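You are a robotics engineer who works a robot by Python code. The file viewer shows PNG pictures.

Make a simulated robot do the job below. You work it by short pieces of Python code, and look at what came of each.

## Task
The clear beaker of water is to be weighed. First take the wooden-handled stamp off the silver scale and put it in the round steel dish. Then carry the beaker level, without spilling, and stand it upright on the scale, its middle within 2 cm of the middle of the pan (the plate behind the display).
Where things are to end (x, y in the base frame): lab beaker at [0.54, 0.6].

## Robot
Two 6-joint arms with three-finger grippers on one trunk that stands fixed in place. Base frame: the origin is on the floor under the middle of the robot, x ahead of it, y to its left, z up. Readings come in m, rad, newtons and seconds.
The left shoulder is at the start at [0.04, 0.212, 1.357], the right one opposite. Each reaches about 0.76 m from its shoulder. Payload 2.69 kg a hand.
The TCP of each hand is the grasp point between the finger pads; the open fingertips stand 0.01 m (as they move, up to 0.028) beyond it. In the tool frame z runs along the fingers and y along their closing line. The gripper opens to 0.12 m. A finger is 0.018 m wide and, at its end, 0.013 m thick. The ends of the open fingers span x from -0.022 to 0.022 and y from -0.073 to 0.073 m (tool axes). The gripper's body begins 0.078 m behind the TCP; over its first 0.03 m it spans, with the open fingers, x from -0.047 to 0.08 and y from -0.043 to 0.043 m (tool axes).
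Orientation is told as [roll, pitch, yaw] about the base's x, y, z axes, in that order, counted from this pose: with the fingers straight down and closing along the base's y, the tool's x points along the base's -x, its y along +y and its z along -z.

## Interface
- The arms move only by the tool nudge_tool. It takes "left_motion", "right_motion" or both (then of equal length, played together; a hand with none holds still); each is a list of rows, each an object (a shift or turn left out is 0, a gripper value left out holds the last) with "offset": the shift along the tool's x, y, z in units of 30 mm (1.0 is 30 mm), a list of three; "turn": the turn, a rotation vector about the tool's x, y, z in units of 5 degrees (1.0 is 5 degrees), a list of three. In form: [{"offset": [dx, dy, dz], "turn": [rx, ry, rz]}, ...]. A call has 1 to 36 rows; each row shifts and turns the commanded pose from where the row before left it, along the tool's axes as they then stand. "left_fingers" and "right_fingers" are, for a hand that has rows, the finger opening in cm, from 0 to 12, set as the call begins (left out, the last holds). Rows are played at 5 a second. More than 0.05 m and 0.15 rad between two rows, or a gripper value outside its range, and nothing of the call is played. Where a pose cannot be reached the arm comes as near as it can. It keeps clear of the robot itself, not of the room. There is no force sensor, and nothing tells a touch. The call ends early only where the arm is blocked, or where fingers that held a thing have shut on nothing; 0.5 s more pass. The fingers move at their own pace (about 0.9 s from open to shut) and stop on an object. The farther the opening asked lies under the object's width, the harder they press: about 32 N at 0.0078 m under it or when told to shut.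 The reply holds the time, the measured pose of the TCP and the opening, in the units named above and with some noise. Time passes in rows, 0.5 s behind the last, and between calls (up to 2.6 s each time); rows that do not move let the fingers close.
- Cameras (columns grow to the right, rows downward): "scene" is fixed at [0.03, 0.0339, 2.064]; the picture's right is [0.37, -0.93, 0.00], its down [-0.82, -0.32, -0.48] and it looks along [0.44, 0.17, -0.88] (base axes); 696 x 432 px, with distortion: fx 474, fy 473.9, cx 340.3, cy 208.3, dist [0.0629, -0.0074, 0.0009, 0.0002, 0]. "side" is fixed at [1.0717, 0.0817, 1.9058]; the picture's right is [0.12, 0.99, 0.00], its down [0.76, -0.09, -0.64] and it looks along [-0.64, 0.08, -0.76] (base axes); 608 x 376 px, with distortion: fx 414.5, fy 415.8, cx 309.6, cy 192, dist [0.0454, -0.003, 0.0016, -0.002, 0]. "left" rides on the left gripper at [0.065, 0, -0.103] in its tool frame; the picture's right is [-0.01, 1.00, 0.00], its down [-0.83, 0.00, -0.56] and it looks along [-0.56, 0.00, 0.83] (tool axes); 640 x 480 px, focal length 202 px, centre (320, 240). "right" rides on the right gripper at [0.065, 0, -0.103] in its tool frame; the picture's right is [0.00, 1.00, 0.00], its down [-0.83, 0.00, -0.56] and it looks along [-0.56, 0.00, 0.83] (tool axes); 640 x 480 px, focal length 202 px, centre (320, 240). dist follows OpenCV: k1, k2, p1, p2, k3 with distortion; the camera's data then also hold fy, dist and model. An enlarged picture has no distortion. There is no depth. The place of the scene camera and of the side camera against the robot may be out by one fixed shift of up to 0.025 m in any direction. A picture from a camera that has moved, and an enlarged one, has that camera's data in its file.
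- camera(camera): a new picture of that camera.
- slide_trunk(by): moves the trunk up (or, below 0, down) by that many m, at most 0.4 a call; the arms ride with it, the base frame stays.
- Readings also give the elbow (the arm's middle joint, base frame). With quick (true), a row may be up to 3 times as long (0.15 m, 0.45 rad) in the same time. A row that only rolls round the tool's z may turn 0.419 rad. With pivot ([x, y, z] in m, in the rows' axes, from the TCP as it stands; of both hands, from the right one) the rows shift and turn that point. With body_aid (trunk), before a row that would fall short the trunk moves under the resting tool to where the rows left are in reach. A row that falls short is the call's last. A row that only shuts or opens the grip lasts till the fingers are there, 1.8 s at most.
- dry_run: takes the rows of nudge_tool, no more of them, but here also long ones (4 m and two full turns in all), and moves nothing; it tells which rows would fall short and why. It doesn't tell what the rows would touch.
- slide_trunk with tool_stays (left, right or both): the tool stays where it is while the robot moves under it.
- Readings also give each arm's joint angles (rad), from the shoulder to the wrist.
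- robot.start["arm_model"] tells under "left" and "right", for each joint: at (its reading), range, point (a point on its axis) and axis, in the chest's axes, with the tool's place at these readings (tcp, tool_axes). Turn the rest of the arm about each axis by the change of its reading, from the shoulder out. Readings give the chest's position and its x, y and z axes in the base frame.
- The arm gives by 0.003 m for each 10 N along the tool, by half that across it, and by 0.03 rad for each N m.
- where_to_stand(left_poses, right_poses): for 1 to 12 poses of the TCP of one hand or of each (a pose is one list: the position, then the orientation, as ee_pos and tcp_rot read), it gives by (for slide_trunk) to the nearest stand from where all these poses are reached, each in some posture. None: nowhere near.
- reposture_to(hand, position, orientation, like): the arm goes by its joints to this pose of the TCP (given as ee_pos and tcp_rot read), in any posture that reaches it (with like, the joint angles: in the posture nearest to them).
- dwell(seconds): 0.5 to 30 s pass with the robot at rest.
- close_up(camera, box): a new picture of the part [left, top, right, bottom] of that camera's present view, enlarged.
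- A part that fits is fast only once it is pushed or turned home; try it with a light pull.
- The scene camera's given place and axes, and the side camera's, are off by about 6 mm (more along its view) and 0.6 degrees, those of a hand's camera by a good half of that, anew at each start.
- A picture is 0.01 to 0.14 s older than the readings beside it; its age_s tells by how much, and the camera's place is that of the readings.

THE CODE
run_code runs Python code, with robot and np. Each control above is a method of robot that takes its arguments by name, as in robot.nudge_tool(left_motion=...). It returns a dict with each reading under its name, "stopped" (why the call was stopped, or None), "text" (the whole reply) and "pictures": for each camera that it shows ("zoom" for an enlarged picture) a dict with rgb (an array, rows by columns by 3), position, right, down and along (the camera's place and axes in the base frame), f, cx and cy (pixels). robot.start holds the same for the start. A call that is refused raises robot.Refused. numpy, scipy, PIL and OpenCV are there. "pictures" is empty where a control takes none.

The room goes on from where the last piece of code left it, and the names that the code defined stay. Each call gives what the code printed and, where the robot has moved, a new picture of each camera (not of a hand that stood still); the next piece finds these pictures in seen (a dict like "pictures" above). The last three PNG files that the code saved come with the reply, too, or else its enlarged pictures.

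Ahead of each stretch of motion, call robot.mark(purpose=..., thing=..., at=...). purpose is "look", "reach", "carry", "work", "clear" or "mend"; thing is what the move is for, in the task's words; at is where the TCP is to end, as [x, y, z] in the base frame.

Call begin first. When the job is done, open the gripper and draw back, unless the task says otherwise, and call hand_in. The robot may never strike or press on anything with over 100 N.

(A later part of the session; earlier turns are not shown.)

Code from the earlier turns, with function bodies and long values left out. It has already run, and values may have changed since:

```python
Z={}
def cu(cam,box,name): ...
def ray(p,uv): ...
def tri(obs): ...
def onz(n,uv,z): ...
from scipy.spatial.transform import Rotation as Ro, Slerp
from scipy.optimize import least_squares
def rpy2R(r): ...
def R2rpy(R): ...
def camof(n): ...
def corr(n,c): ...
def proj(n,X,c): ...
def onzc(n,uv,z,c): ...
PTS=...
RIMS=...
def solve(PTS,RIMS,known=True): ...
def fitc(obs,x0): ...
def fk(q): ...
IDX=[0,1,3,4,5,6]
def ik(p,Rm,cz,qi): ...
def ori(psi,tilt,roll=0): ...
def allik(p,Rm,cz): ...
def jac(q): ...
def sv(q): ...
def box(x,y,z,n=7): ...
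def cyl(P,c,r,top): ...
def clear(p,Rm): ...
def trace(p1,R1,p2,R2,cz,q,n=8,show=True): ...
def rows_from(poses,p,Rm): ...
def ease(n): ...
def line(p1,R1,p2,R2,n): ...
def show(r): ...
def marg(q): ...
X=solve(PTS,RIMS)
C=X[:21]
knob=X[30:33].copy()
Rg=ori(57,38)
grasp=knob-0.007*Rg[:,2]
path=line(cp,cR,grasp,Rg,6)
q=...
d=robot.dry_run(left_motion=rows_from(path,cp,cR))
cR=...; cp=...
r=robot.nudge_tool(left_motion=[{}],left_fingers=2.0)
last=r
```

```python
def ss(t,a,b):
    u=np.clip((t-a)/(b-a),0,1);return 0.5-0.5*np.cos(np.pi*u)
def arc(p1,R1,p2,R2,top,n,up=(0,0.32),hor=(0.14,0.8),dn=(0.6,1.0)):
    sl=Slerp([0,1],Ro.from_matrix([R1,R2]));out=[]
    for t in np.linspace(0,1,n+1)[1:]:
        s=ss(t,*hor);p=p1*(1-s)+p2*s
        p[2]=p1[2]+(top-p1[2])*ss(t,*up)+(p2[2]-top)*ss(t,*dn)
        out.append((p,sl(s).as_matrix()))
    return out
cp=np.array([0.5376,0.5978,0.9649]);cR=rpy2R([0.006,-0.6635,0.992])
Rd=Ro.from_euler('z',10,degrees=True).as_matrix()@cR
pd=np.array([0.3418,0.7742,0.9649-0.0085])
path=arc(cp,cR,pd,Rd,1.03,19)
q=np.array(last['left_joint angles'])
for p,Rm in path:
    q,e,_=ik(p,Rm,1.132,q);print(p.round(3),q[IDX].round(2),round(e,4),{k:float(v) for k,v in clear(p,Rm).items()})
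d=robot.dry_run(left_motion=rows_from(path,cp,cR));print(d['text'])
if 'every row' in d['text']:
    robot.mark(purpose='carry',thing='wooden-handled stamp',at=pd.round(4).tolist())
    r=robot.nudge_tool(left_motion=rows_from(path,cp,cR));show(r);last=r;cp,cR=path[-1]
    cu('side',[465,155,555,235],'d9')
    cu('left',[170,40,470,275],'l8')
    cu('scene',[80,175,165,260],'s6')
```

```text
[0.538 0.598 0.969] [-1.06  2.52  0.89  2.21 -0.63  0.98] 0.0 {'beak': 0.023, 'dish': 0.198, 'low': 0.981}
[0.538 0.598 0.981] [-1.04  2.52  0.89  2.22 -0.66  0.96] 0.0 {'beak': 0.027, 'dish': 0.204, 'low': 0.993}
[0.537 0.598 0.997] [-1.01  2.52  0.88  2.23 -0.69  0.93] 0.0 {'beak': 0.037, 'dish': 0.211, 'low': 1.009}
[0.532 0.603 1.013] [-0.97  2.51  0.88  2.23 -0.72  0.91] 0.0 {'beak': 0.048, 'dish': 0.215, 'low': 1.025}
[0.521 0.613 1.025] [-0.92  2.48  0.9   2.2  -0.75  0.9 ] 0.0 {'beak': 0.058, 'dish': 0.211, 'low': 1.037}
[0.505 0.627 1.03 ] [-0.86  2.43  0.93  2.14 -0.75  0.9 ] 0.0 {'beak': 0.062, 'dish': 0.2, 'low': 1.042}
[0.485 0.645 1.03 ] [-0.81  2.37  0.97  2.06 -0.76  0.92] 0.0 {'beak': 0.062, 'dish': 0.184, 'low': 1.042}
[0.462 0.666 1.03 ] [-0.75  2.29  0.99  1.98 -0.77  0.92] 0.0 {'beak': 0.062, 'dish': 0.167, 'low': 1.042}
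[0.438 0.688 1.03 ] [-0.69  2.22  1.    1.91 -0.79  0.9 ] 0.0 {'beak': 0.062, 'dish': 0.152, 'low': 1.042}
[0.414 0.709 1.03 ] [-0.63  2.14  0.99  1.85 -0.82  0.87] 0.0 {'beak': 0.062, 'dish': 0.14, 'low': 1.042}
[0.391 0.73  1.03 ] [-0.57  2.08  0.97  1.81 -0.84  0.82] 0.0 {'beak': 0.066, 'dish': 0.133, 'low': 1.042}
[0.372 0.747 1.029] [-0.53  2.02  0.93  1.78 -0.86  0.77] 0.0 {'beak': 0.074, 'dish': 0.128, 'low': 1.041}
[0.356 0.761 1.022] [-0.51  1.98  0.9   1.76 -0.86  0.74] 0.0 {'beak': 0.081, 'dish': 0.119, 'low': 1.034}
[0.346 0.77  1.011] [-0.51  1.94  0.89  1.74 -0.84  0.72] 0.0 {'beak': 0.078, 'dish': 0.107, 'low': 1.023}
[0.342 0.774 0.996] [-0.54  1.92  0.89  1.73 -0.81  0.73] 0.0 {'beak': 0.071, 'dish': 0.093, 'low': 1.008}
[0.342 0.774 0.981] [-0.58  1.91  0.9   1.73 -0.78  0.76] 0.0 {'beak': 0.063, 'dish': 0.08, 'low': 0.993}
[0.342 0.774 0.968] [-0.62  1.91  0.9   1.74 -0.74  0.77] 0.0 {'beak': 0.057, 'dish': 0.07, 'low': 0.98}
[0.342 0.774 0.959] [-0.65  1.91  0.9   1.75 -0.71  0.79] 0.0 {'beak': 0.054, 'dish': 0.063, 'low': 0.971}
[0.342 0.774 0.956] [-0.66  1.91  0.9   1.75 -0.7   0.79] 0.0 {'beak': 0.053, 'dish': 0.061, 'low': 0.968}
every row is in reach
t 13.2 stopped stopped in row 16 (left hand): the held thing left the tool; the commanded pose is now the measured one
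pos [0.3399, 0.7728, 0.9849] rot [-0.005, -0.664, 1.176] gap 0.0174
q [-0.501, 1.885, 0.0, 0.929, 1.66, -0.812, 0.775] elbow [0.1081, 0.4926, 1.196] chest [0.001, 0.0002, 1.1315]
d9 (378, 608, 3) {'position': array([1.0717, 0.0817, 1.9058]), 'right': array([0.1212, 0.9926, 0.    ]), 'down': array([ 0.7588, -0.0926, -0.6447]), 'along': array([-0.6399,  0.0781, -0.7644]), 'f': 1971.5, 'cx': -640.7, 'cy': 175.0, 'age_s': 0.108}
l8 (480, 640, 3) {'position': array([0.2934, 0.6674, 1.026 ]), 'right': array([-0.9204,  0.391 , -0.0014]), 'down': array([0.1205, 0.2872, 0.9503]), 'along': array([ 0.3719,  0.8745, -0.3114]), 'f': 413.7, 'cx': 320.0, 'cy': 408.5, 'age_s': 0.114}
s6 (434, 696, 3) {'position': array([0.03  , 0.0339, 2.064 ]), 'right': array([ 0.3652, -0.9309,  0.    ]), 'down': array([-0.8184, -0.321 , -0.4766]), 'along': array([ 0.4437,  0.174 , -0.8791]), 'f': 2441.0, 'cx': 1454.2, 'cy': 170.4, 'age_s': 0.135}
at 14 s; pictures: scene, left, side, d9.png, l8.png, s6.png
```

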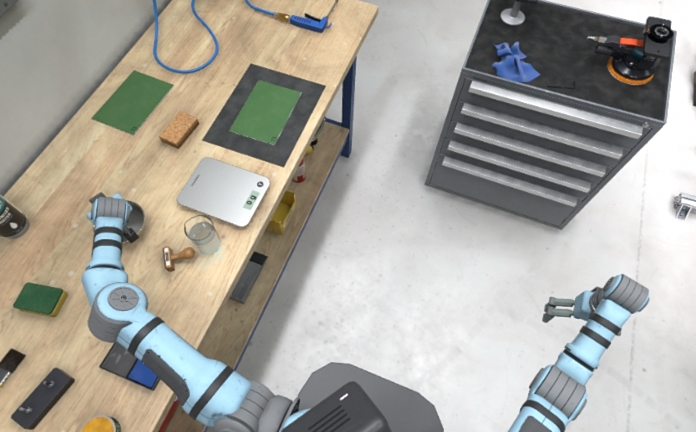

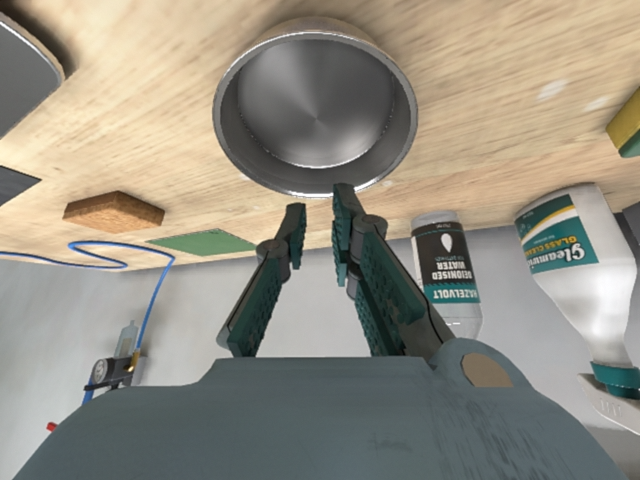

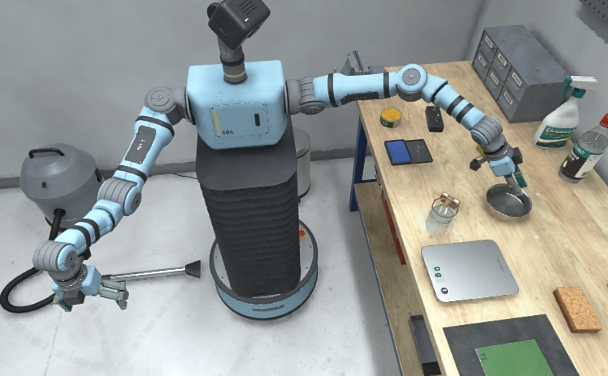

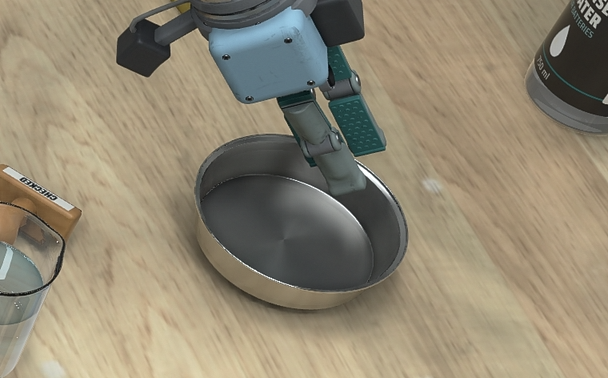

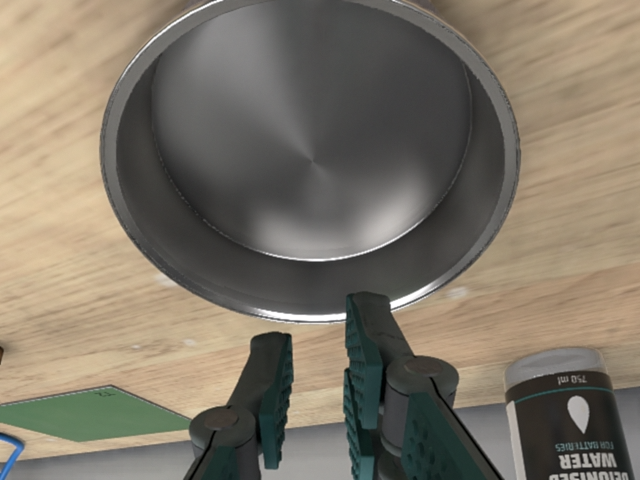

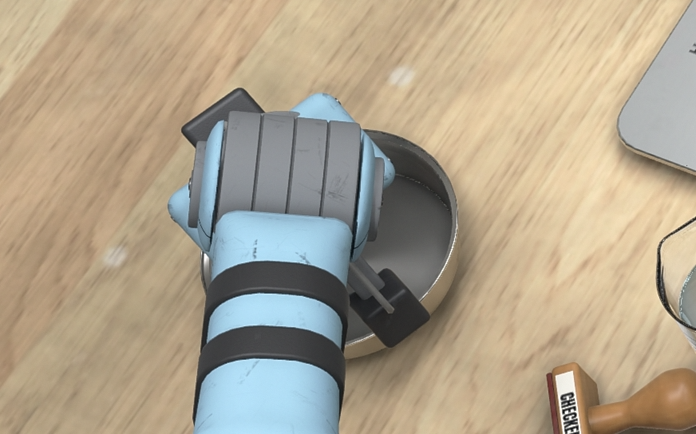

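```python
cu('scene',[150,208,230,280],'s7')
cu('side',[415,183,475,245],'d10')
cu('scene',[152,235,205,278],'s8')
```

```text
s7 (434, 696, 3) {'position': array([0.03  , 0.0339, 2.064 ]), 'right': array([ 0.3652, -0.9309,  0.    ]), 'down': array([-0.8184, -0.321 , -0.4766]), 'along': array([ 0.4437,  0.174 , -0.8791]), 'f': 2871.4, 'cx': 1251.3, 'cy': 1.9, 'age_s': 0.135}
d10 (378, 608, 3) {'position': array([1.0717, 0.0817, 1.9058]), 'right': array([0.1212, 0.9926, 0.    ]), 'down': array([ 0.7588, -0.0926, -0.6447]), 'along': array([-0.6399,  0.0781, -0.7644]), 'f': 2538.1, 'cx': -521.9, 'cy': 55.4, 'age_s': 0.138}
s8 (434, 696, 3) {'position': array([0.03  , 0.0339, 2.064 ]), 'right': array([ 0.3652, -0.9309,  0.    ]), 'down': array([-0.8184, -0.321 , -0.4766]), 'along': array([ 0.4437,  0.174 , -0.8791]), 'f': 4807.6, 'cx': 1975.5, 'cy': -268.0, 'age_s': 0.135}
at 14 s; pictures: s7.png, d10.png, s8.png
```

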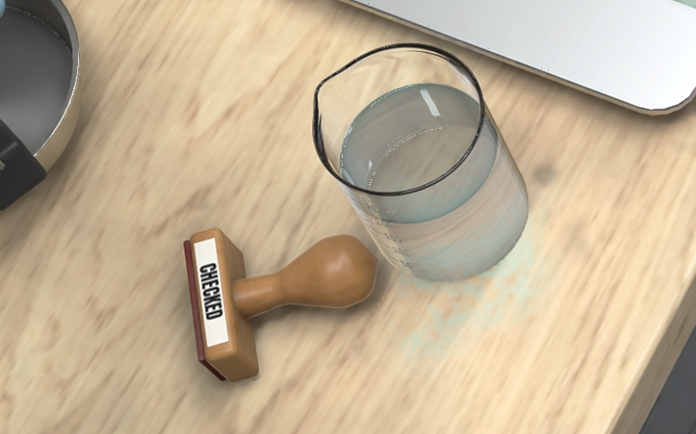

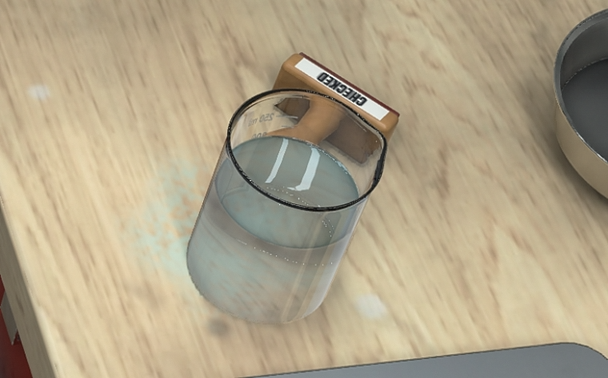

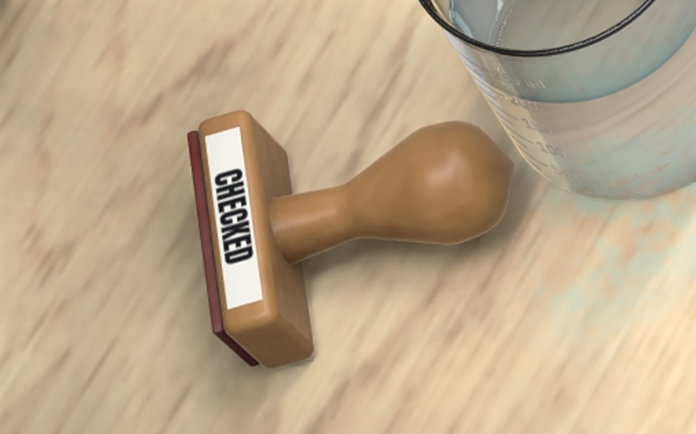

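```python
def tric(obs):
    s=least_squares(lambda X:np.concatenate([(proj(n,X,C)-uv)/Z[n]['f']*np.linalg.norm(X-Z[n]['position']) for n,uv in obs]),tri(obs)[0])
    return s.x.round(4),np.abs(s.fun).max().round(4)
print('label corners')
for a,b in [((206,135),(389,111)),((239,127),(382,121)),((228,309),(303,57)),((262,299),(295,68))]:
    print(tric([('s8',a),('d10',b)]))
print('block top',[onzc('s8',uv,0.910,C).round(4) for uv in [(198,120),(250,108),(277,318),(227,335),(188,133),(212,332)]])
print('knob',onzc('s8',(452,183),0.898,C).round(4),'tip',onzc('s8',(515,167),0.898,C).round(4),'neck',onzc('s8',(282,230),0.897,C).round(4))
print('beaker rim',fitc([('s7',[(400,45),(450,57),(483,110),(465,160),(420,188),(380,193),(335,173),(316,135)]),('d10',[(290,90),(245,104),(227,142),(255,188),(318,209),(358,200),(335,101)])],[0.385,0.55,0.975,0.035]))
print('water',fitc([('s7',[(341,160),(362,112),(415,83),(497,145),(465,205),(405,224)]),('d10',[(215,182),(245,228),(305,248),(358,203),(325,151),(280,137)])],[0.384,0.55,0.94,0.033]))
print('dish rim',fitc([('l8',[(100,150),(130,240),(220,305),(310,323),(420,297),(495,237),(521,160),(490,68),(140,50)]),('d9',[(194,185),(270,133),(409,232),(340,293),(240,258)])],[0.34,0.77,0.92,0.065]))
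print('dish floor',fitc([('l8',[(151,110),(175,188),(240,245),(310,260),(400,237),(455,182),(472,115)]),('s2',[(239,275),(262,208),(330,161),(400,146),(460,165),(255,335)]),('l4',[(120,351),(170,365),(250,346),(330,303),(400,247),(450,180),(470,120)])],[0.34,0.77,0.89,0.055]))
print(tric([('l8',(313,161)),('l4',(265,240)),('l1',(473,132))]))
```

```text
label corners
(array([0.3216, 0.6319, 0.9128]), np.float64(0.0003))
(array([0.3269, 0.6261, 0.9121]), np.float64(0.0002))
(array([0.2824, 0.6015, 0.9127]), np.float64(0.0003))
(array([0.2881, 0.5955, 0.9117]), np.float64(0.0002))
block top [array([0.3252, 0.6377, 0.91  ]), array([0.3331, 0.6271, 0.91  ]), array([0.2855, 0.5903, 0.91  ]), array([0.2769, 0.5996, 0.91  ]), array([0.3211, 0.6382, 0.91  ]), array([0.2762, 0.6035, 0.91  ])]
knob [0.3374 0.5738 0.898 ] tip [0.3474 0.561  0.898 ] neck [0.31   0.6081 0.897 ]
beaker rim (array([0.3851, 0.5499, 0.976 , 0.0344]), np.float64(0.0009))
water (array([0.385 , 0.5497, 0.9439, 0.0329]), np.float64(0.0009))
dish rim (array([0.3413, 0.7751, 0.9231, 0.0648]), np.float64(0.0019))
dish floor (array([0.3426, 0.7766, 0.8922, 0.0553]), np.float64(0.0017))
(array([0.3426, 0.777 , 0.8915]), np.float64(0.0009))
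at 14 s; pictures: none, as the robot has not moved
```

```python
blk=np.array([0.3050,0.6136,0.905]);PSI=-52.0
def fing(g):
    return np.vstack([box((-0.022,0.022),(g/2,g/2+0.014),(-0.012,0.025),5),box((-0.009,0.009),(-g/2-0.014,-g/2),(-0.012,0.025),5),
                      box((-0.024,0.024),(g/2,g/2+0.028),(-0.07,-0.008),5),box((-0.011,0.011),(-g/2-0.028,-g/2),(-0.07,-0.008),5)])
def clr(p,Rm,g):
    P=fing(g)@Rm.T+p
    return {**{k:float(v) for k,v in clear(p,Rm).items()},'fbeak':round(float(cyl(P,[0.385,0.55],0.039,0.98)),3),'fdish':round(float(cyl(P,[0.342,0.775],0.066,0.925)),3),'flow':round(float(P[:,2].min()),4)}
cp=np.array(last['left_ee_pos']);cR=rpy2R(last['left_tcp_rot'])
Rp=ori(PSI,23);gp=blk-Rp@[0.002,0,0.013];prep=gp+[-0.004,0.005,0.055]
pathA=arc(cp,cR,prep,Rp,1.0,20,up=(0,0.3),hor=(0,1),dn=(0.6,1))
Rq=ori(58,24);hd=np.array([np.cos(np.radians(58)),np.sin(np.radians(58)),0])
pq=np.array([0.3424,0.776,0.905+0.0095])-0.022*hd-Rq@[0.002,0,0.013]
pathB=line(prep,Rp,gp,Rp,4);pathC=arc(gp,Rp,pq,Rq,0.985,28,up=(0,0.25),hor=(0.12,0.85),dn=(0.74,1))
q=np.array(last['left_joint angles'])
for nm,pa in (('A',pathA),('B',pathB),('C',pathC)):
    print(nm)
    for i,(p,Rm) in enumerate(pa):
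        q,e,_=ik(p,Rm,1.132,q)
        if i%2: print(p.round(3),q[IDX].round(2),round(e,4),round(sv(q),3),clr(p,Rm,0.085 if nm!='C' else 0.061))
print(robot.dry_run(left_motion=rows_from(pathA[1::2]+pathB+pathC[1::2],cp,cR))['text'])
```

```text
A
[0.339 0.769 0.989] [-0.43  1.86  0.96  1.62 -0.84  0.72] 0.0 -0.023 {'beak': 0.069, 'dish': 0.09, 'low': 1.001, 'fbeak': 0.118, 'fdish': 0.031, 'flow': 0.9556}
[0.336 0.758 0.996] [-0.12  1.72  1.03  1.43 -0.98  0.54] 0.0 -0.015 {'beak': 0.083, 'dish': 0.104, 'low': 1.009, 'fbeak': 0.109, 'fdish': 0.039, 'flow': 0.9639}
[0.331 0.742 1.   ] [ 0.24  1.57  1.02  1.3  -1.19  0.18] 0.0068 -0.0 {'beak': 0.102, 'dish': 0.117, 'low': 1.015, 'fbeak': 0.092, 'fdish': 0.044, 'flow': 0.9688}
[0.326 0.72  1.   ] [ 0.29  1.57  0.94  1.46 -1.27 -0.23] 0.013 0.0 {'beak': 0.121, 'dish': 0.126, 'low': 1.018, 'fbeak': 0.072, 'fdish': 0.045, 'flow': 0.9698}
[0.319 0.697 1.   ] [ 0.33  1.57  0.86  1.6  -1.38 -0.62] 0.0118 -0.0 {'beak': 0.128, 'dish': 0.129, 'low': 1.023, 'fbeak': 0.06, 'fdish': 0.045, 'flow': 0.9698}
[0.313 0.674 1.   ] [ 0.35  1.57  0.83  1.69 -1.51 -0.94] 0.0051 0.0 {'beak': 0.127, 'dish': 0.127, 'low': 1.029, 'fbeak': 0.052, 'fdish': 0.046, 'flow': 0.97}
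[0.307 0.652 0.996] [-0.01  1.71  0.79  2.08 -1.47 -1.27] 0.0 -0.009 {'beak': 0.125, 'dish': 0.118, 'low': 1.03, 'fbeak': 0.058, 'fdish': 0.042, 'flow': 0.966}
[0.303 0.636 0.986] [-0.35  1.81  0.71  2.41 -1.49 -1.58] 0.0 -0.014 {'beak': 0.118, 'dish': 0.105, 'low': 1.024, 'fbeak': 0.064, 'fdish': 0.039, 'flow': 0.9556}
[0.3   0.625 0.977] [-0.51  1.85  0.67  2.54 -1.52 -1.75] 0.0 -0.015 {'beak': 0.106, 'dish': 0.094, 'low': 1.017, 'fbeak': 0.048, 'fdish': 0.044, 'flow': 0.9454}
[0.299 0.621 0.973] [-0.56  1.87  0.66  2.58 -1.53 -1.81] 0.0 -0.015 {'beak': 0.101, 'dish': 0.089, 'low': 1.013, 'fbeak': 0.042, 'fdish': 0.048, 'flow': 0.9411}
B
[0.301 0.619 0.945] [-0.61  1.84  0.71  2.6  -1.45 -1.82] 0.0 -0.015 {'beak': 0.078, 'dish': 0.063, 'low': 0.986, 'fbeak': 0.039, 'fdish': 0.033, 'flow': 0.9136}
[0.303 0.616 0.918] [-0.71  1.84  0.73  2.68 -1.37 -1.85] 0.0 -0.016 {'beak': 0.058, 'dish': 0.037, 'low': 0.958, 'fbeak': 0.036, 'fdish': 0.025, 'flow': 0.8861}
C
[0.303 0.616 0.93 ] [-0.65  1.83  0.73  2.62 -1.41 -1.83] 0.0 -0.016 {'beak': 0.065, 'dish': 0.048, 'low': 0.971, 'fbeak': 0.034, 'fdish': 0.037, 'flow': 0.8988}
[0.303 0.616 0.959] [-0.54  1.85  0.72  2.55 -1.48 -1.78] 0.0 -0.016 {'beak': 0.086, 'dish': 0.076, 'low': 0.999, 'fbeak': 0.034, 'fdish': 0.049, 'flow': 0.9272}
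[0.304 0.622 0.982] [-0.46  1.86  0.7   2.5  -1.51 -1.69] 0.0 -0.016 {'beak': 0.108, 'dish': 0.099, 'low': 1.022, 'fbeak': 0.041, 'fdish': 0.056, 'flow': 0.9501}
[0.306 0.633 0.985] [-0.37  1.83  0.72  2.42 -1.48 -1.52] 0.0 -0.015 {'beak': 0.114, 'dish': 0.105, 'low': 1.025, 'fbeak': 0.056, 'fdish': 0.046, 'flow': 0.9534}
[0.309 0.649 0.985] [-0.23  1.77  0.77  2.26 -1.42 -1.26] 0.0 -0.013 {'beak': 0.113, 'dish': 0.111, 'low': 1.025, 'fbeak': 0.055, 'fdish': 0.034, 'flow': 0.9535}
[0.313 0.669 0.985] [-0.05  1.71  0.82  2.03 -1.38 -0.94] 0.0 -0.01 {'beak': 0.113, 'dish': 0.118, 'low': 1.025, 'fbeak': 0.056, 'fdish': 0.029, 'flow': 0.9535}
[0.317 0.69  0.985] [ 0.02  1.68  0.86  1.87 -1.32 -0.61] 0.0 -0.008 {'beak': 0.118, 'dish': 0.122, 'low': 1.024, 'fbeak': 0.062, 'fdish': 0.028, 'flow': 0.9534}
[0.321 0.71  0.985] [-0.14  1.75  0.86  1.92 -1.18 -0.32] 0.0 -0.013 {'beak': 0.12, 'dish': 0.123, 'low': 1.024, 'fbeak': 0.076, 'fdish': 0.028, 'flow': 0.9534}
[0.324 0.729 0.985] [-0.37  1.84  0.8   2.06 -1.07 -0.1 ] 0.0 -0.017 {'beak': 0.112, 'dish': 0.122, 'low': 1.024, 'fbeak': 0.091, 'fdish': 0.028, 'flow': 0.9533}
[0.327 0.743 0.985] [-0.6   1.93  0.69  2.22 -1.02  0.04] 0.0 -0.017 {'beak': 0.099, 'dish': 0.118, 'low': 1.024, 'fbeak': 0.106, 'fdish': 0.028, 'flow': 0.9533}
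[0.328 0.752 0.981] [-0.77  1.98  0.58  2.37 -1.01  0.11] 0.0 -0.015 {'beak': 0.091, 'dish': 0.111, 'low': 1.019, 'fbeak': 0.115, 'fdish': 0.024, 'flow': 0.9489}
[0.329 0.754 0.961] [-0.87  1.98  0.57  2.44 -0.96  0.13] 0.0 -0.015 {'beak': 0.081, 'dish': 0.092, 'low': 0.999, 'fbeak': 0.112, 'fdish': 0.004, 'flow': 0.9288}
[0.329 0.754 0.937] [-0.94  1.97  0.59  2.5  -0.9   0.12] 0.0 -0.015 {'beak': 0.071, 'dish': 0.071, 'low': 0.976, 'fbeak': 0.106, 'fdish': -0.019, 'flow': 0.9055}
[0.329 0.754 0.927] [-0.98  1.97  0.59  2.53 -0.87  0.11] 0.0 -0.015 {'beak': 0.069, 'dish': 0.061, 'low': 0.966, 'fbeak': 0.104, 'fdish': -0.025, 'flow': 0.8954}
left hand would fall short: row 3, 4, 5, 6, 7, 8, 9, 10, 11, 12, 13, 14, 15, 16, 17, 18, 19, 20, 21 (row 3: the arm can't take that pose from this posture; short by 0.014 m and 0.175 rad; another posture of the arm reaches the last pose; with body_aid the robot looks for a place from which the rows are in reach)
at 14 s; pictures: scene, side
```

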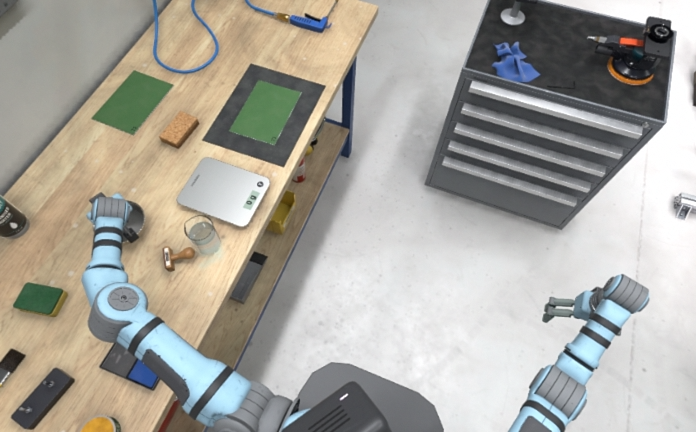

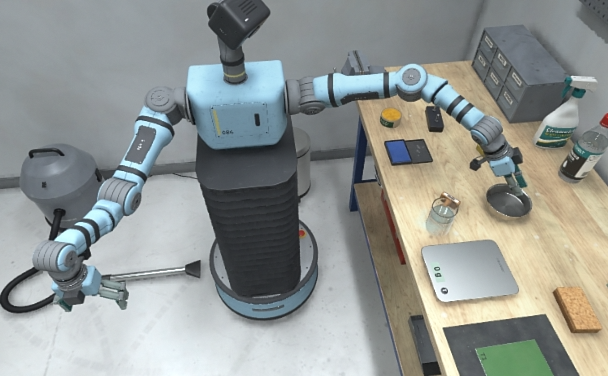

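```python
from scipy.optimize import minimize
def fing2(g):
    P=[]
    for z in np.linspace(0.024,-0.036,25):
        th=np.interp(z,[-0.03,0.024],[0.0195,0.013])
        for x in (-0.022,0,0.022): P+=[(x,g/2+th,z),(x,g/2,z)]
        for x in (-0.009,0.009): P+=[(x,-g/2-th,z),(x,-g/2,z)]
    return np.array(P)
# stamp frame: x along handle, y along block, z up; origin block centre
sph=np.array([(np.cos(a)*np.cos(b),np.sin(a)*np.cos(b),np.sin(b)) for a in np.linspace(0,6.28,25) for b in np.linspace(-1.57,1.57,9)])
STAMP=np.vstack([box((-0.011,0.007),(-0.030,0.030),(-0.0145,0.0145),2),sph*0.0155+[0.052,0,0.001]])
def dishm(P):
    P=P[P[:,2]<0.924]
    if len(P)==0: return 0.02
    return (0.055+0.005*(P[:,2]-0.892)/0.031-np.linalg.norm(P[:,:2],axis=1)).min()
def fit(Rpick,tcp_rel,tiltplace,g,gopen):
    Sl=(STAMP-tcp_rel)@Rpick;Rq=ori(0,tiltplace)
    A=Sl@Rq.T;z=0.892-A[:,2].min()
    F=fing2(gopen)@Rq.T;G=fing2(g)@Rq.T
    f=lambda v:-min(dishm(A+[*v,z]),dishm(F+[*v,z]))
    s=min((minimize(f,x0,method='Nelder-Mead',options=dict(initial_simplex=np.array(x0)+[[0,0],[.01,0],[0,.01]],xatol=1e-5,fatol=1e-6)) for x0 in ([0,0],[-.02,.01])),key=lambda s:s.fun)
    v=[*s.x,z];return np.round(v,4),round(dishm(A+v),4),round(dishm(F+v),4),round(dishm(G+v),4),round((F+v)[:,2].min(),4)
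for xo in (0.002,0.005,0.0075):
    Rk=ori(0,23);print('A',xo,fit(Rk,np.array([0,0,0.0075])-Rk@[xo,0,0.0135-0.42*(xo-0.002)],25,0.060,0.066))
for tp in (14,22,30):
    Rk=ori(90,tp);lo=(fing2(0.02)@Rk.T)[:,2].min();t=np.array([-0.002,0.021,0.0075])-Rk@[0,0,0.013];t[2]=-0.0145+0.003-lo
    print('B',tp,fit(Rk,t,30,0.018,0.025))
    Rw=ori(38,tp);tw=np.array([0.305,0.6136,0.8975])+Ro.from_euler('z',-52,degrees=True).apply(t)
    for cz in (1.132,1.05,0.98):
        q,e,_=ik(tw,Rw,cz,np.array(last['left_joint angles']));print('   ',cz,q[IDX].round(2),round(e,4),round(sv(q),3))
```

```text
A 0.002 (array([-0.0154, -0.0049,  0.9275]), np.float64(0.0015), np.float64(0.0015), np.float64(0.0038), np.float64(0.8964))
A 0.005 (array([-0.0133, -0.0046,  0.9276]), np.float64(0.0027), np.float64(0.0027), np.float64(0.005), np.float64(0.8965))
A 0.0075 (array([-0.0114, -0.0044,  0.9277]), np.float64(0.0036), np.float64(0.0036), np.float64(0.006), np.float64(0.8966))
B 14 (array([0.0052, 0.0209, 0.9356]), np.float64(0.0092), np.float64(0.0092), np.float64(0.0124), np.float64(0.9038))
    1.132 [-0.01  1.57  1.29  1.49 -1.37  0.39] 0.0096 -0.0
    1.05 [ 0.32  1.57  1.31  1.39 -1.66  0.37] 0.0017 0.0
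    0.98 [ 0.02  1.93  1.19  1.83 -1.49  0.3 ] 0.0 -0.034
B 22 (array([1.000e-04, 1.920e-02, 9.316e-01]), np.float64(0.0053), np.float64(0.0053), np.float64(0.0082), np.float64(0.8998))
    1.132 [-0.02  1.57  1.33  1.42 -1.32  0.45] 0.0303 -0.0
    1.05 [ 0.32  1.57  1.35  1.35 -1.62  0.4 ] 0.0223 -0.0
    0.98 [ 0.59  1.57  1.39  1.29 -1.8   0.38] 0.0025 -0.0
B 30 (array([0.0018, 0.0184, 0.9268]), np.float64(0.0042), np.float64(0.0042), np.float64(0.007), np.float64(0.895))
    1.132 [-0.04  1.57  1.4   1.33 -1.26  0.55] 0.0502 -0.0
    1.05 [ 0.32  1.57  1.4   1.3  -1.57  0.46] 0.0426 -0.0
    0.98 [ 0.59  1.57  1.43  1.25 -1.76  0.41] 0.0226 -0.0
at 14 s; pictures: none, as the robot has not moved
```

```python
def jarc(p1,R1,p2,R2,qi,top,n,up=(0,0.3),hor=(0,1),dn=(0.6,1),qj=None,cz=1.132):
    qa,ea,_=ik(np.array([*p1[:2],top]),R1,cz,qi);qb,eb,_=ik(np.array([*p2[:2],top]),R2,cz,qi if qj is None else qj)
    assert ea<1e-4 and eb<1e-4 and qa[1]>1.7 and qb[1]>1.7,(qa,qb,ea,eb)
    out=[]
    for t in np.linspace(0,1,n+1)[1:]:
        s=ss(t,*hor);p,Rm,_=fk(qa*(1-s)+qb*s)
        p[2]=p1[2]+(top-p1[2])*ss(t,*up)+(p2[2]-top)*ss(t,*dn)
        out.append((p,Ro.from_matrix(Rm).as_matrix()))
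    return out
def check(path,q,g,step=2):
    for i,(p,Rm) in enumerate(path):
        q,e,_=ik(p,Rm,1.132,q)
        if i%step==step-1: print(p.round(3),q[IDX].round(2),round(e,4),round(sv(q),3),'tilt',round(np.degrees(np.arccos(-Rm[2,2]))),clr(p,Rm,g))
    return q
qpick=np.array([-0.56,1.87,0,0.66,2.58,-1.53,-1.81])
Rp=ori(PSI,23);gp=blk-Rp@[0.005,0,0.0122];prep=gp+[-0.002,0.003,0.05]
qn=np.array(last['left_joint angles'])
pathA=jarc(cp,cR,prep,Rp,qn,1.0,24,qj=qpick)
pathB=line(prep,Rp,gp,Rp,4)
Rq=ori(55,26);pq=np.array([0.342,0.7755,0.928])+Ro.from_euler('z',55,degrees=True).apply([-0.0133,-0.0046,0])
pathC=jarc(gp,Rp,pq,Rq,qpick,0.98,30,up=(0,0.22),hor=(0.1,0.92),dn=(0.8,1),qj=qn)
q=check(pathA,qn,0.085);q=check(pathB,q,0.085);q=check(pathC,q,0.06)
rw=rows_from(pathA,cp,cR);print('max turn',max(np.linalg.norm(x['turn']) for x in rw)*5/57.3)
d=robot.dry_run(left_motion=rows_from(pathA[1::2]+pathB+pathC[1::2],cp,cR));print(d['text'])
```

```text
[0.338 0.771 0.988] [-0.51  1.9   0.91  1.69 -0.82  0.72] 0.0 -0.023 tilt 37 {'beak': 0.068, 'dish': 0.089, 'low': 1.001, 'fbeak': 0.12, 'fdish': 0.03, 'flow': 0.9551}
[0.332 0.767 0.994] [-0.49  1.9   0.89  1.74 -0.89  0.58] 0.0 -0.023 tilt 35 {'beak': 0.079, 'dish': 0.102, 'low': 1.01, 'fbeak': 0.117, 'fdish': 0.039, 'flow': 0.9637}
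[0.324 0.758 0.999] [-0.47  1.92  0.86  1.82 -0.97  0.36] 0.0 -0.023 tilt 31 {'beak': 0.097, 'dish': 0.118, 'low': 1.021, 'fbeak': 0.11, 'fdish': 0.04, 'flow': 0.9654}
[0.316 0.745 1.   ] [-0.46  1.93  0.82  1.92 -1.07  0.09] 0.0 -0.022 tilt 25 {'beak': 0.114, 'dish': 0.132, 'low': 1.032, 'fbeak': 0.097, 'fdish': 0.039, 'flow': 0.9636}
[0.308 0.727 1.   ] [-0.47  1.94  0.77  2.03 -1.17 -0.21] 0.0 -0.021 tilt 19 {'beak': 0.128, 'dish': 0.145, 'low': 1.044, 'fbeak': 0.084, 'fdish': 0.044, 'flow': 0.9635}
[0.303 0.706 1.   ] [-0.48  1.94  0.73  2.15 -1.28 -0.54] 0.0 -0.02 tilt 13 {'beak': 0.126, 'dish': 0.152, 'low': 1.055, 'fbeak': 0.069, 'fdish': 0.053, 'flow': 0.9664}
[0.301 0.683 1.   ] [-0.49  1.94  0.69  2.26 -1.37 -0.86] 0.0 -0.019 tilt 10 {'beak': 0.119, 'dish': 0.151, 'low': 1.062, 'fbeak': 0.066, 'fdish': 0.05, 'flow': 0.9708}
[0.3   0.661 0.998] [-0.49  1.93  0.67  2.36 -1.45 -1.15] 0.0 -0.018 tilt 11 {'beak': 0.117, 'dish': 0.143, 'low': 1.058, 'fbeak': 0.065, 'fdish': 0.044, 'flow': 0.9685}
[0.301 0.642 0.99 ] [-0.5   1.91  0.68  2.43 -1.49 -1.4 ] 0.0 -0.018 tilt 15 {'beak': 0.114, 'dish': 0.124, 'low': 1.043, 'fbeak': 0.067, 'fdish': 0.037, 'flow': 0.9582}
[0.302 0.628 0.98 ] [-0.51  1.88  0.69  2.49 -1.5  -1.6 ] 0.0 -0.017 tilt 19 {'beak': 0.106, 'dish': 0.104, 'low': 1.026, 'fbeak': 0.056, 'fdish': 0.039, 'flow': 0.9475}
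[0.303 0.62  0.971] [-0.52  1.87  0.7   2.53 -1.5  -1.73] 0.0 -0.017 tilt 22 {'beak': 0.097, 'dish': 0.09, 'low': 1.013, 'fbeak': 0.041, 'fdish': 0.047, 'flow': 0.9395}
[0.303 0.617 0.968] [-0.53  1.86  0.7   2.55 -1.5  -1.78] 0.0 -0.016 tilt 23 {'beak': 0.094, 'dish': 0.085, 'low': 1.009, 'fbeak': 0.037, 'fdish': 0.05, 'flow': 0.9366}
[0.304 0.615 0.943] [-0.59  1.84  0.74  2.58 -1.44 -1.8 ] 0.0 -0.016 tilt 23 {'beak': 0.073, 'dish': 0.06, 'low': 0.984, 'fbeak': 0.035, 'fdish': 0.035, 'flow': 0.9116}
[0.305 0.614 0.918] [-0.69  1.83  0.75  2.65 -1.37 -1.84] 0.0 -0.016 tilt 23 {'beak': 0.056, 'dish': 0.037, 'low': 0.959, 'fbeak': 0.033, 'fdish': 0.028, 'flow': 0.8866}
[0.305 0.614 0.931] [-0.62  1.83  0.75  2.6  -1.4  -1.81] 0.0 -0.016 tilt 23 {'beak': 0.064, 'dish': 0.049, 'low': 0.972, 'fbeak': 0.031, 'fdish': 0.04, 'flow': 0.8996}
[0.305 0.614 0.959] [-0.53  1.85  0.74  2.53 -1.47 -1.76] 0.0 -0.017 tilt 23 {'beak': 0.085, 'dish': 0.076, 'low': 1.0, 'fbeak': 0.032, 'fdish': 0.051, 'flow': 0.9276}
[0.306 0.619 0.979] [-0.5   1.87  0.71  2.52 -1.51 -1.69] 0.0 -0.017 tilt 22 {'beak': 0.102, 'dish': 0.097, 'low': 1.021, 'fbeak': 0.038, 'fdish': 0.057, 'flow': 0.9468}
[0.308 0.629 0.98 ] [-0.53  1.89  0.68  2.53 -1.48 -1.58] 0.0 -0.017 tilt 20 {'beak': 0.105, 'dish': 0.102, 'low': 1.024, 'fbeak': 0.05, 'fdish': 0.047, 'flow': 0.9478}
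[0.311 0.643 0.98 ] [-0.57  1.9   0.65  2.54 -1.44 -1.43] 0.0 -0.016 tilt 18 {'beak': 0.104, 'dish': 0.108, 'low': 1.027, 'fbeak': 0.056, 'fdish': 0.034, 'flow': 0.9479}
[0.314 0.66  0.98 ] [-0.62  1.92  0.61  2.55 -1.4  -1.24] 0.0 -0.016 tilt 16 {'beak': 0.103, 'dish': 0.116, 'low': 1.031, 'fbeak': 0.055, 'fdish': 0.025, 'flow': 0.9485}
[0.317 0.679 0.98 ] [-0.68  1.94  0.57  2.56 -1.34 -1.03] 0.0 -0.014 tilt 15 {'beak': 0.106, 'dish': 0.121, 'low': 1.034, 'fbeak': 0.057, 'fdish': 0.025, 'flow': 0.9496}
[0.321 0.698 0.98 ] [-0.74  1.96  0.53  2.57 -1.27 -0.81] 0.0 -0.013 tilt 15 {'beak': 0.114, 'dish': 0.123, 'low': 1.033, 'fbeak': 0.065, 'fdish': 0.025, 'flow': 0.9505}
[0.325 0.717 0.98 ] [-0.8   1.98  0.49  2.58 -1.21 -0.6 ] 0.0 -0.012 tilt 17 {'beak': 0.119, 'dish': 0.123, 'low': 1.03, 'fbeak': 0.08, 'fdish': 0.026, 'flow': 0.9507}
[0.329 0.733 0.98 ] [-0.86  1.99  0.47  2.59 -1.14 -0.4 ] 0.0 -0.011 tilt 20 {'beak': 0.114, 'dish': 0.119, 'low': 1.025, 'fbeak': 0.093, 'fdish': 0.025, 'flow': 0.9503}
[0.333 0.746 0.98 ] [-0.91  2.    0.44  2.6  -1.08 -0.23] 0.0 -0.01 tilt 22 {'beak': 0.104, 'dish': 0.113, 'low': 1.021, 'fbeak': 0.105, 'fdish': 0.025, 'flow': 0.9495}
[0.336 0.755 0.98 ] [-0.94  2.01  0.43  2.61 -1.04 -0.11] 0.0 -0.01 tilt 24 {'beak': 0.096, 'dish': 0.107, 'low': 1.017, 'fbeak': 0.114, 'fdish': 0.024, 'flow': 0.9487}
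[0.338 0.761 0.967] [-0.98  2.01  0.45  2.61 -0.97 -0.03] 0.0 -0.011 tilt 26 {'beak': 0.087, 'dish': 0.092, 'low': 1.003, 'fbeak': 0.116, 'fdish': 0.01, 'flow': 0.9351}
[0.338 0.762 0.941] [-1.06  2.    0.48  2.67 -0.89 -0.02] 0.0 -0.012 tilt 26 {'beak': 0.075, 'dish': 0.067, 'low': 0.976, 'fbeak': 0.11, 'fdish': -0.016, 'flow': 0.9089}
[0.338 0.762 0.928] [-1.11  2.    0.48  2.72 -0.86 -0.03] 0.0 -0.012 tilt 26 {'beak': 0.073, 'dish': 0.056, 'low': 0.963, 'fbeak': 0.108, 'fdish': -0.029, 'flow': 0.8959}
max turn 0.14695194738191833
every row is in reach
at 14 s; pictures: scene, side
```

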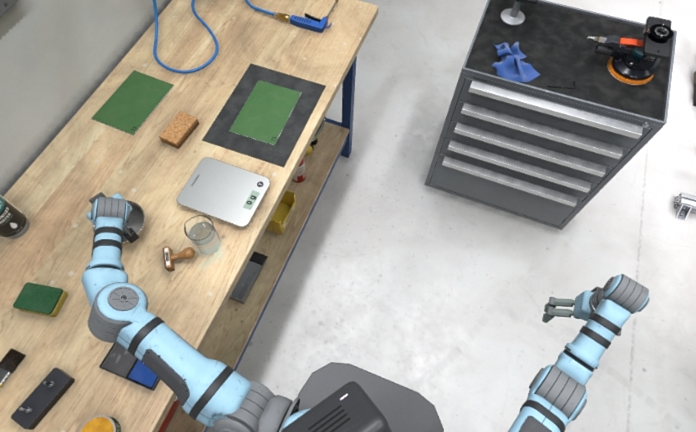

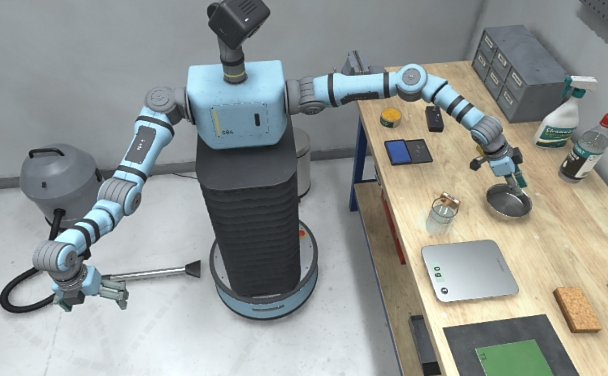

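```python
Rp=ori(PSI,24);gp=blk-Rp@[0.005,0,0.0122];prep=gp+[-0.001,0.002,0.045]
pathA=jarc(cp,cR,prep,Rp,qn,0.995,25,qj=qpick)
robot.mark(purpose='mend',thing='wooden-handled stamp',at=gp.round(4).tolist())
r=robot.nudge_tool(left_motion=rows_from(pathA,cp,cR),left_fingers=8.5);show(r);last=r;cp,cR=pathA[-1]
print(prep,R2rpy(Rp))
cu('left',[210,90,430,280],'l9')
cu('scene',[125,195,230,290],'s9')
```

```text
t 19.0 stopped None
pos [0.3033, 0.6173, 0.9634] rot [-0.002, -0.419, -0.903] gap 0.0845
q [-0.585, 1.862, 0.0, 0.672, 2.611, -1.51, -1.81] elbow [0.1141, 0.4931, 1.1879] chest [0.0012, -0.0, 1.1315]
[0.30375715 0.61591084 0.96317894] [ 1.11022302e-16 -4.18879020e-01 -9.07571211e-01]
l9 (480, 640, 3) {'position': array([0.2405, 0.6978, 1.03  ]), 'right': array([ 0.788 ,  0.6157, -0.0025]), 'down': array([ 0.3294, -0.4181,  0.8466]), 'along': array([ 0.5202, -0.6679, -0.5322]), 'f': 511.7, 'cx': 320.0, 'cy': 378.9, 'age_s': 0.135}
s9 (434, 696, 3) {'position': array([0.03  , 0.0339, 2.064 ]), 'right': array([ 0.3652, -0.9309,  0.    ]), 'down': array([-0.8184, -0.321 , -0.4766]), 'along': array([ 0.4437,  0.174 , -0.8791]), 'f': 2177.7, 'cx': 1088.8, 'cy': 61.0, 'age_s': 0.122}
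at 19 s; pictures: scene, left, side, l9.png, s9.png
```

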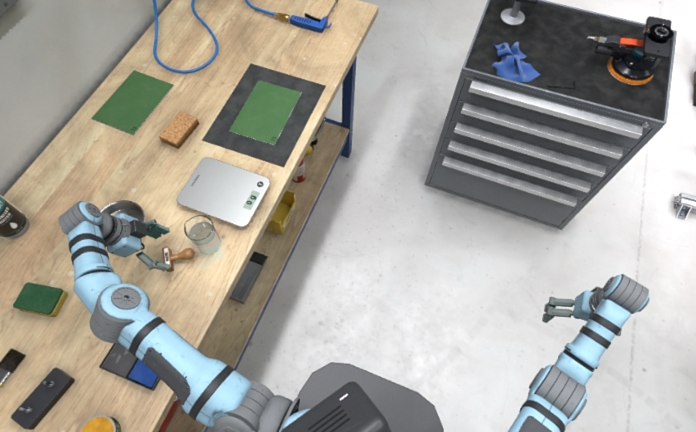

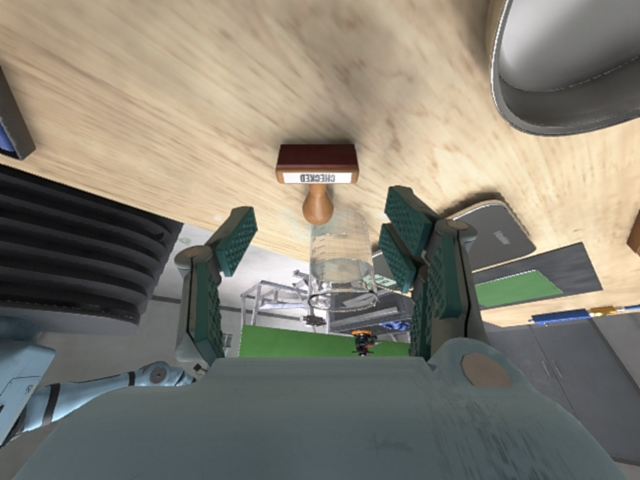

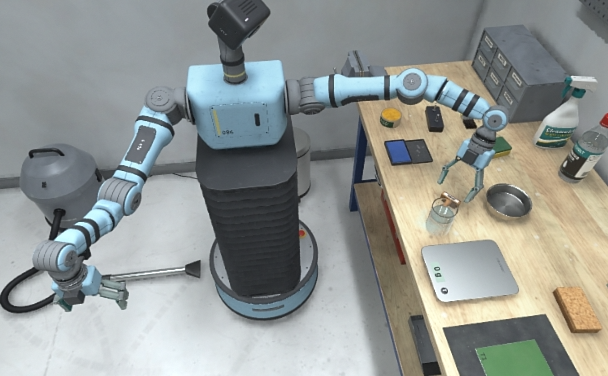

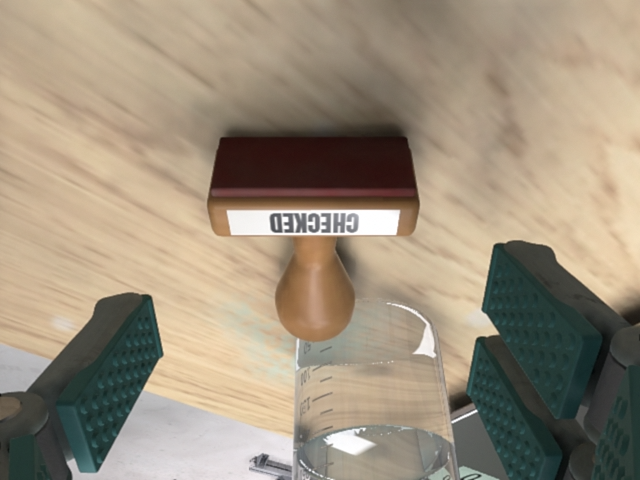

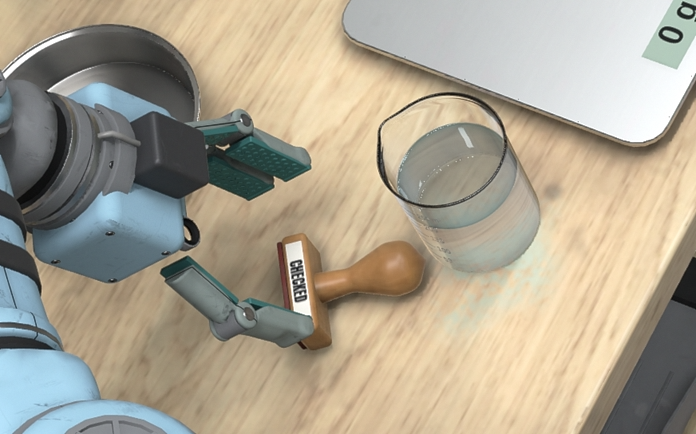

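```python
L=[]
for a,b,c in [((206,135),(389,111),(400,210)),((239,127),(382,121),(396,235)),((228,309),(303,57),(227,210)),((262,299),(295,68),(231,235))]:
    t=tric([('s8',a),('d10',b),('l9',c)]);print(t,onzc('l9',c,0.9123,C).round(4));L.append(onzc('l9',c,0.9123,C))
L=np.array(L);print('label len',np.linalg.norm(L[0]-L[2]),np.linalg.norm(L[1]-L[3]),'centre',L.mean(0))
print('block len',np.linalg.norm(onzc('l9',(207,205),0.91,C)-onzc('l9',(420,205),0.91,C)))
for z in (0.884,0.886): print(z,onzc('l9',(220,137),z,C).round(4),onzc('l9',(407,137),z,C).round(4))
print(onzc('l9',(210,189),0.911,C).round(4),onzc('l9',(417,189),0.911,C).round(4))
```

```text
(array([0.3213, 0.6327, 0.9115]), np.float64(0.0007)) [0.3205 0.6336 0.9123]
(array([0.3268, 0.6261, 0.9119]), np.float64(0.0002)) [0.3262 0.6264 0.9123]
(array([0.2822, 0.6021, 0.9116]), np.float64(0.0006)) [0.2819 0.6033 0.9123]
(array([0.2879, 0.5955, 0.9116]), np.float64(0.0004)) [0.2874 0.596  0.9123]
label len 0.049078749634836986 0.04930410824101853 centre [0.30399472 0.61481172 0.9123    ]
block len 0.06098419555222595
0.884 [0.2759 0.604  0.884 ] [0.321  0.6393 0.884 ]
0.886 [0.2754 0.6053 0.886 ] [0.3199 0.6401 0.886 ]
[0.2751 0.6057 0.911 ] [0.32   0.6408 0.911 ]
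at 19 s; pictures: none, as the robot has not moved
```

```python
blk=np.array([0.3043,0.6143,0.9047]);gp=blk-Rp@[0.0045,0,0.0124]
cp=0.3*cp+0.7*np.array(last['left_ee_pos'])
path=line(cp,cR,gp,Rp,5)
robot.mark(purpose='mend',thing='wooden-handled stamp',at=gp.round(4).tolist())
r=robot.nudge_tool(left_motion=rows_from(path,cp,cR));show(r);last=r;cp,cR=path[-1];print(gp)
cu('left',[210,130,430,310],'l10')
cu('scene',[135,215,215,295],'s10')
```

```text
t 20.4 stopped None
pos [0.3022, 0.6135, 0.9169] rot [-0.004, -0.419, -0.903] gap 0.0845
q [-0.682, 1.82, 0.0, 0.744, 2.66, -1.381, -1.843] elbow [0.1071, 0.4972, 1.1717] chest [0.0011, -0.0, 1.1315]
[0.30372585 0.61503488 0.91785828]
l10 (480, 640, 3) {'position': array([0.2396, 0.6938, 0.9838]), 'right': array([ 0.789 ,  0.6145, -0.0023]), 'down': array([ 0.328 , -0.418 ,  0.8472]), 'along': array([ 0.5196, -0.6691, -0.5312]), 'f': 540.1, 'cx': 320.0, 'cy': 293.3, 'age_s': 0.135}
s10 (434, 696, 3) {'position': array([0.03  , 0.0339, 2.064 ]), 'right': array([ 0.3652, -0.9309,  0.    ]), 'down': array([-0.8184, -0.321 , -0.4766]), 'along': array([ 0.4437,  0.174 , -0.8791]), 'f': 2586.1, 'cx': 1241.4, 'cy': -35.7, 'age_s': 0.123}
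at 20 s; pictures: scene, left, side, l10.png, s10.png
```

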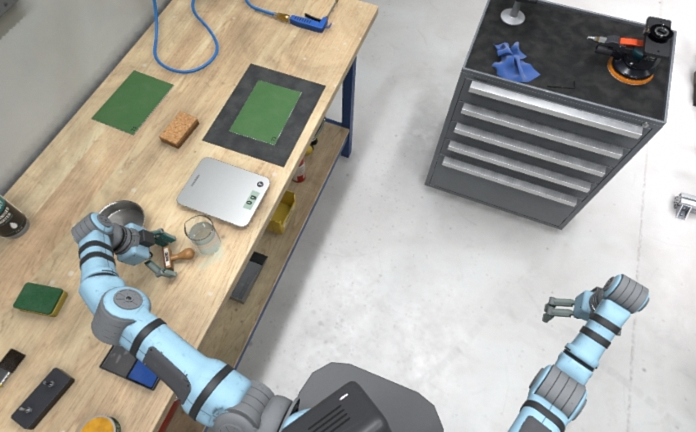

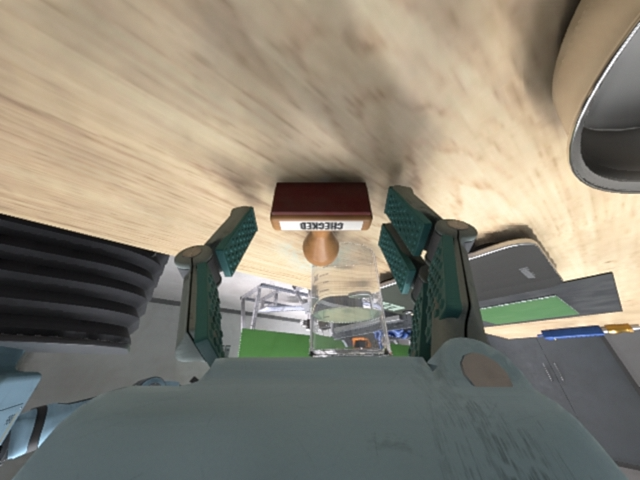

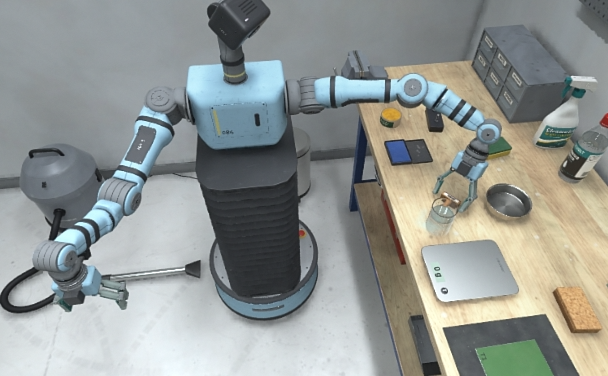

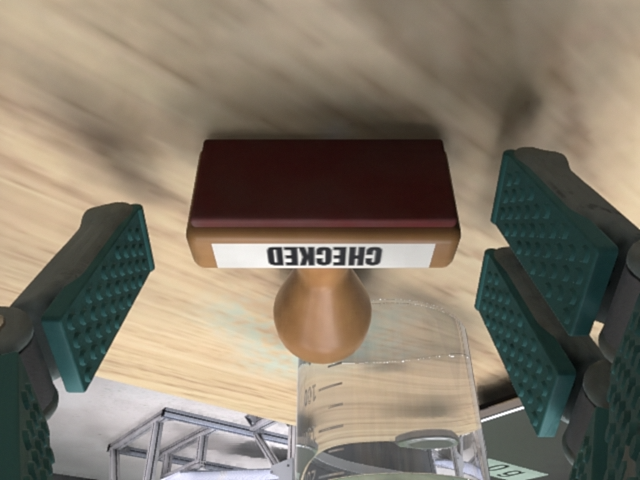

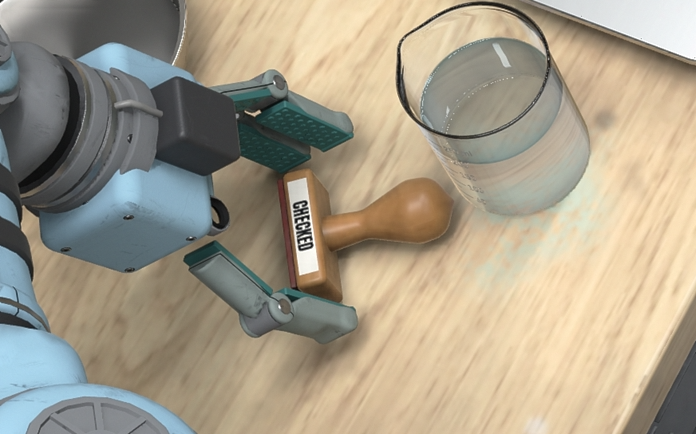

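```python
robot.mark(purpose='mend',thing='wooden-handled stamp',at=gp.round(4).tolist())
p_prev=np.array(last['left_ee_pos'])
r=robot.nudge_tool(left_motion=[{}],left_fingers=5.4);show(r);last=r
cu('left',[210,130,430,310],'l11')
cu('scene',[135,215,215,295],'s11')
```

```text
t 21.6 stopped None
pos [0.3026, 0.6144, 0.9173] rot [-0.004, -0.419, -0.903] gap 0.0617
q [-0.693, 1.826, 0.0, 0.737, 2.67, -1.382, -1.848] elbow [0.1092, 0.4963, 1.1731] chest [0.0011, -0.0, 1.1315]
l11 (480, 640, 3) {'position': array([0.2399, 0.6942, 0.9843]), 'right': array([ 0.7889,  0.6146, -0.0028]), 'down': array([ 0.329 , -0.4183,  0.8466]), 'along': array([ 0.5192, -0.6687, -0.5321]), 'f': 540.1, 'cx': 320.0, 'cy': 293.3, 'age_s': 0.135}
s11 (434, 696, 3) {'position': array([0.03  , 0.0339, 2.064 ]), 'right': array([ 0.3652, -0.9309,  0.    ]), 'down': array([-0.8184, -0.321 , -0.4766]), 'along': array([ 0.4437,  0.174 , -0.8791]), 'f': 2586.1, 'cx': 1241.4, 'cy': -35.7, 'age_s': 0.123}
at 22 s; pictures: scene, left, side, l11.png, s11.png
```

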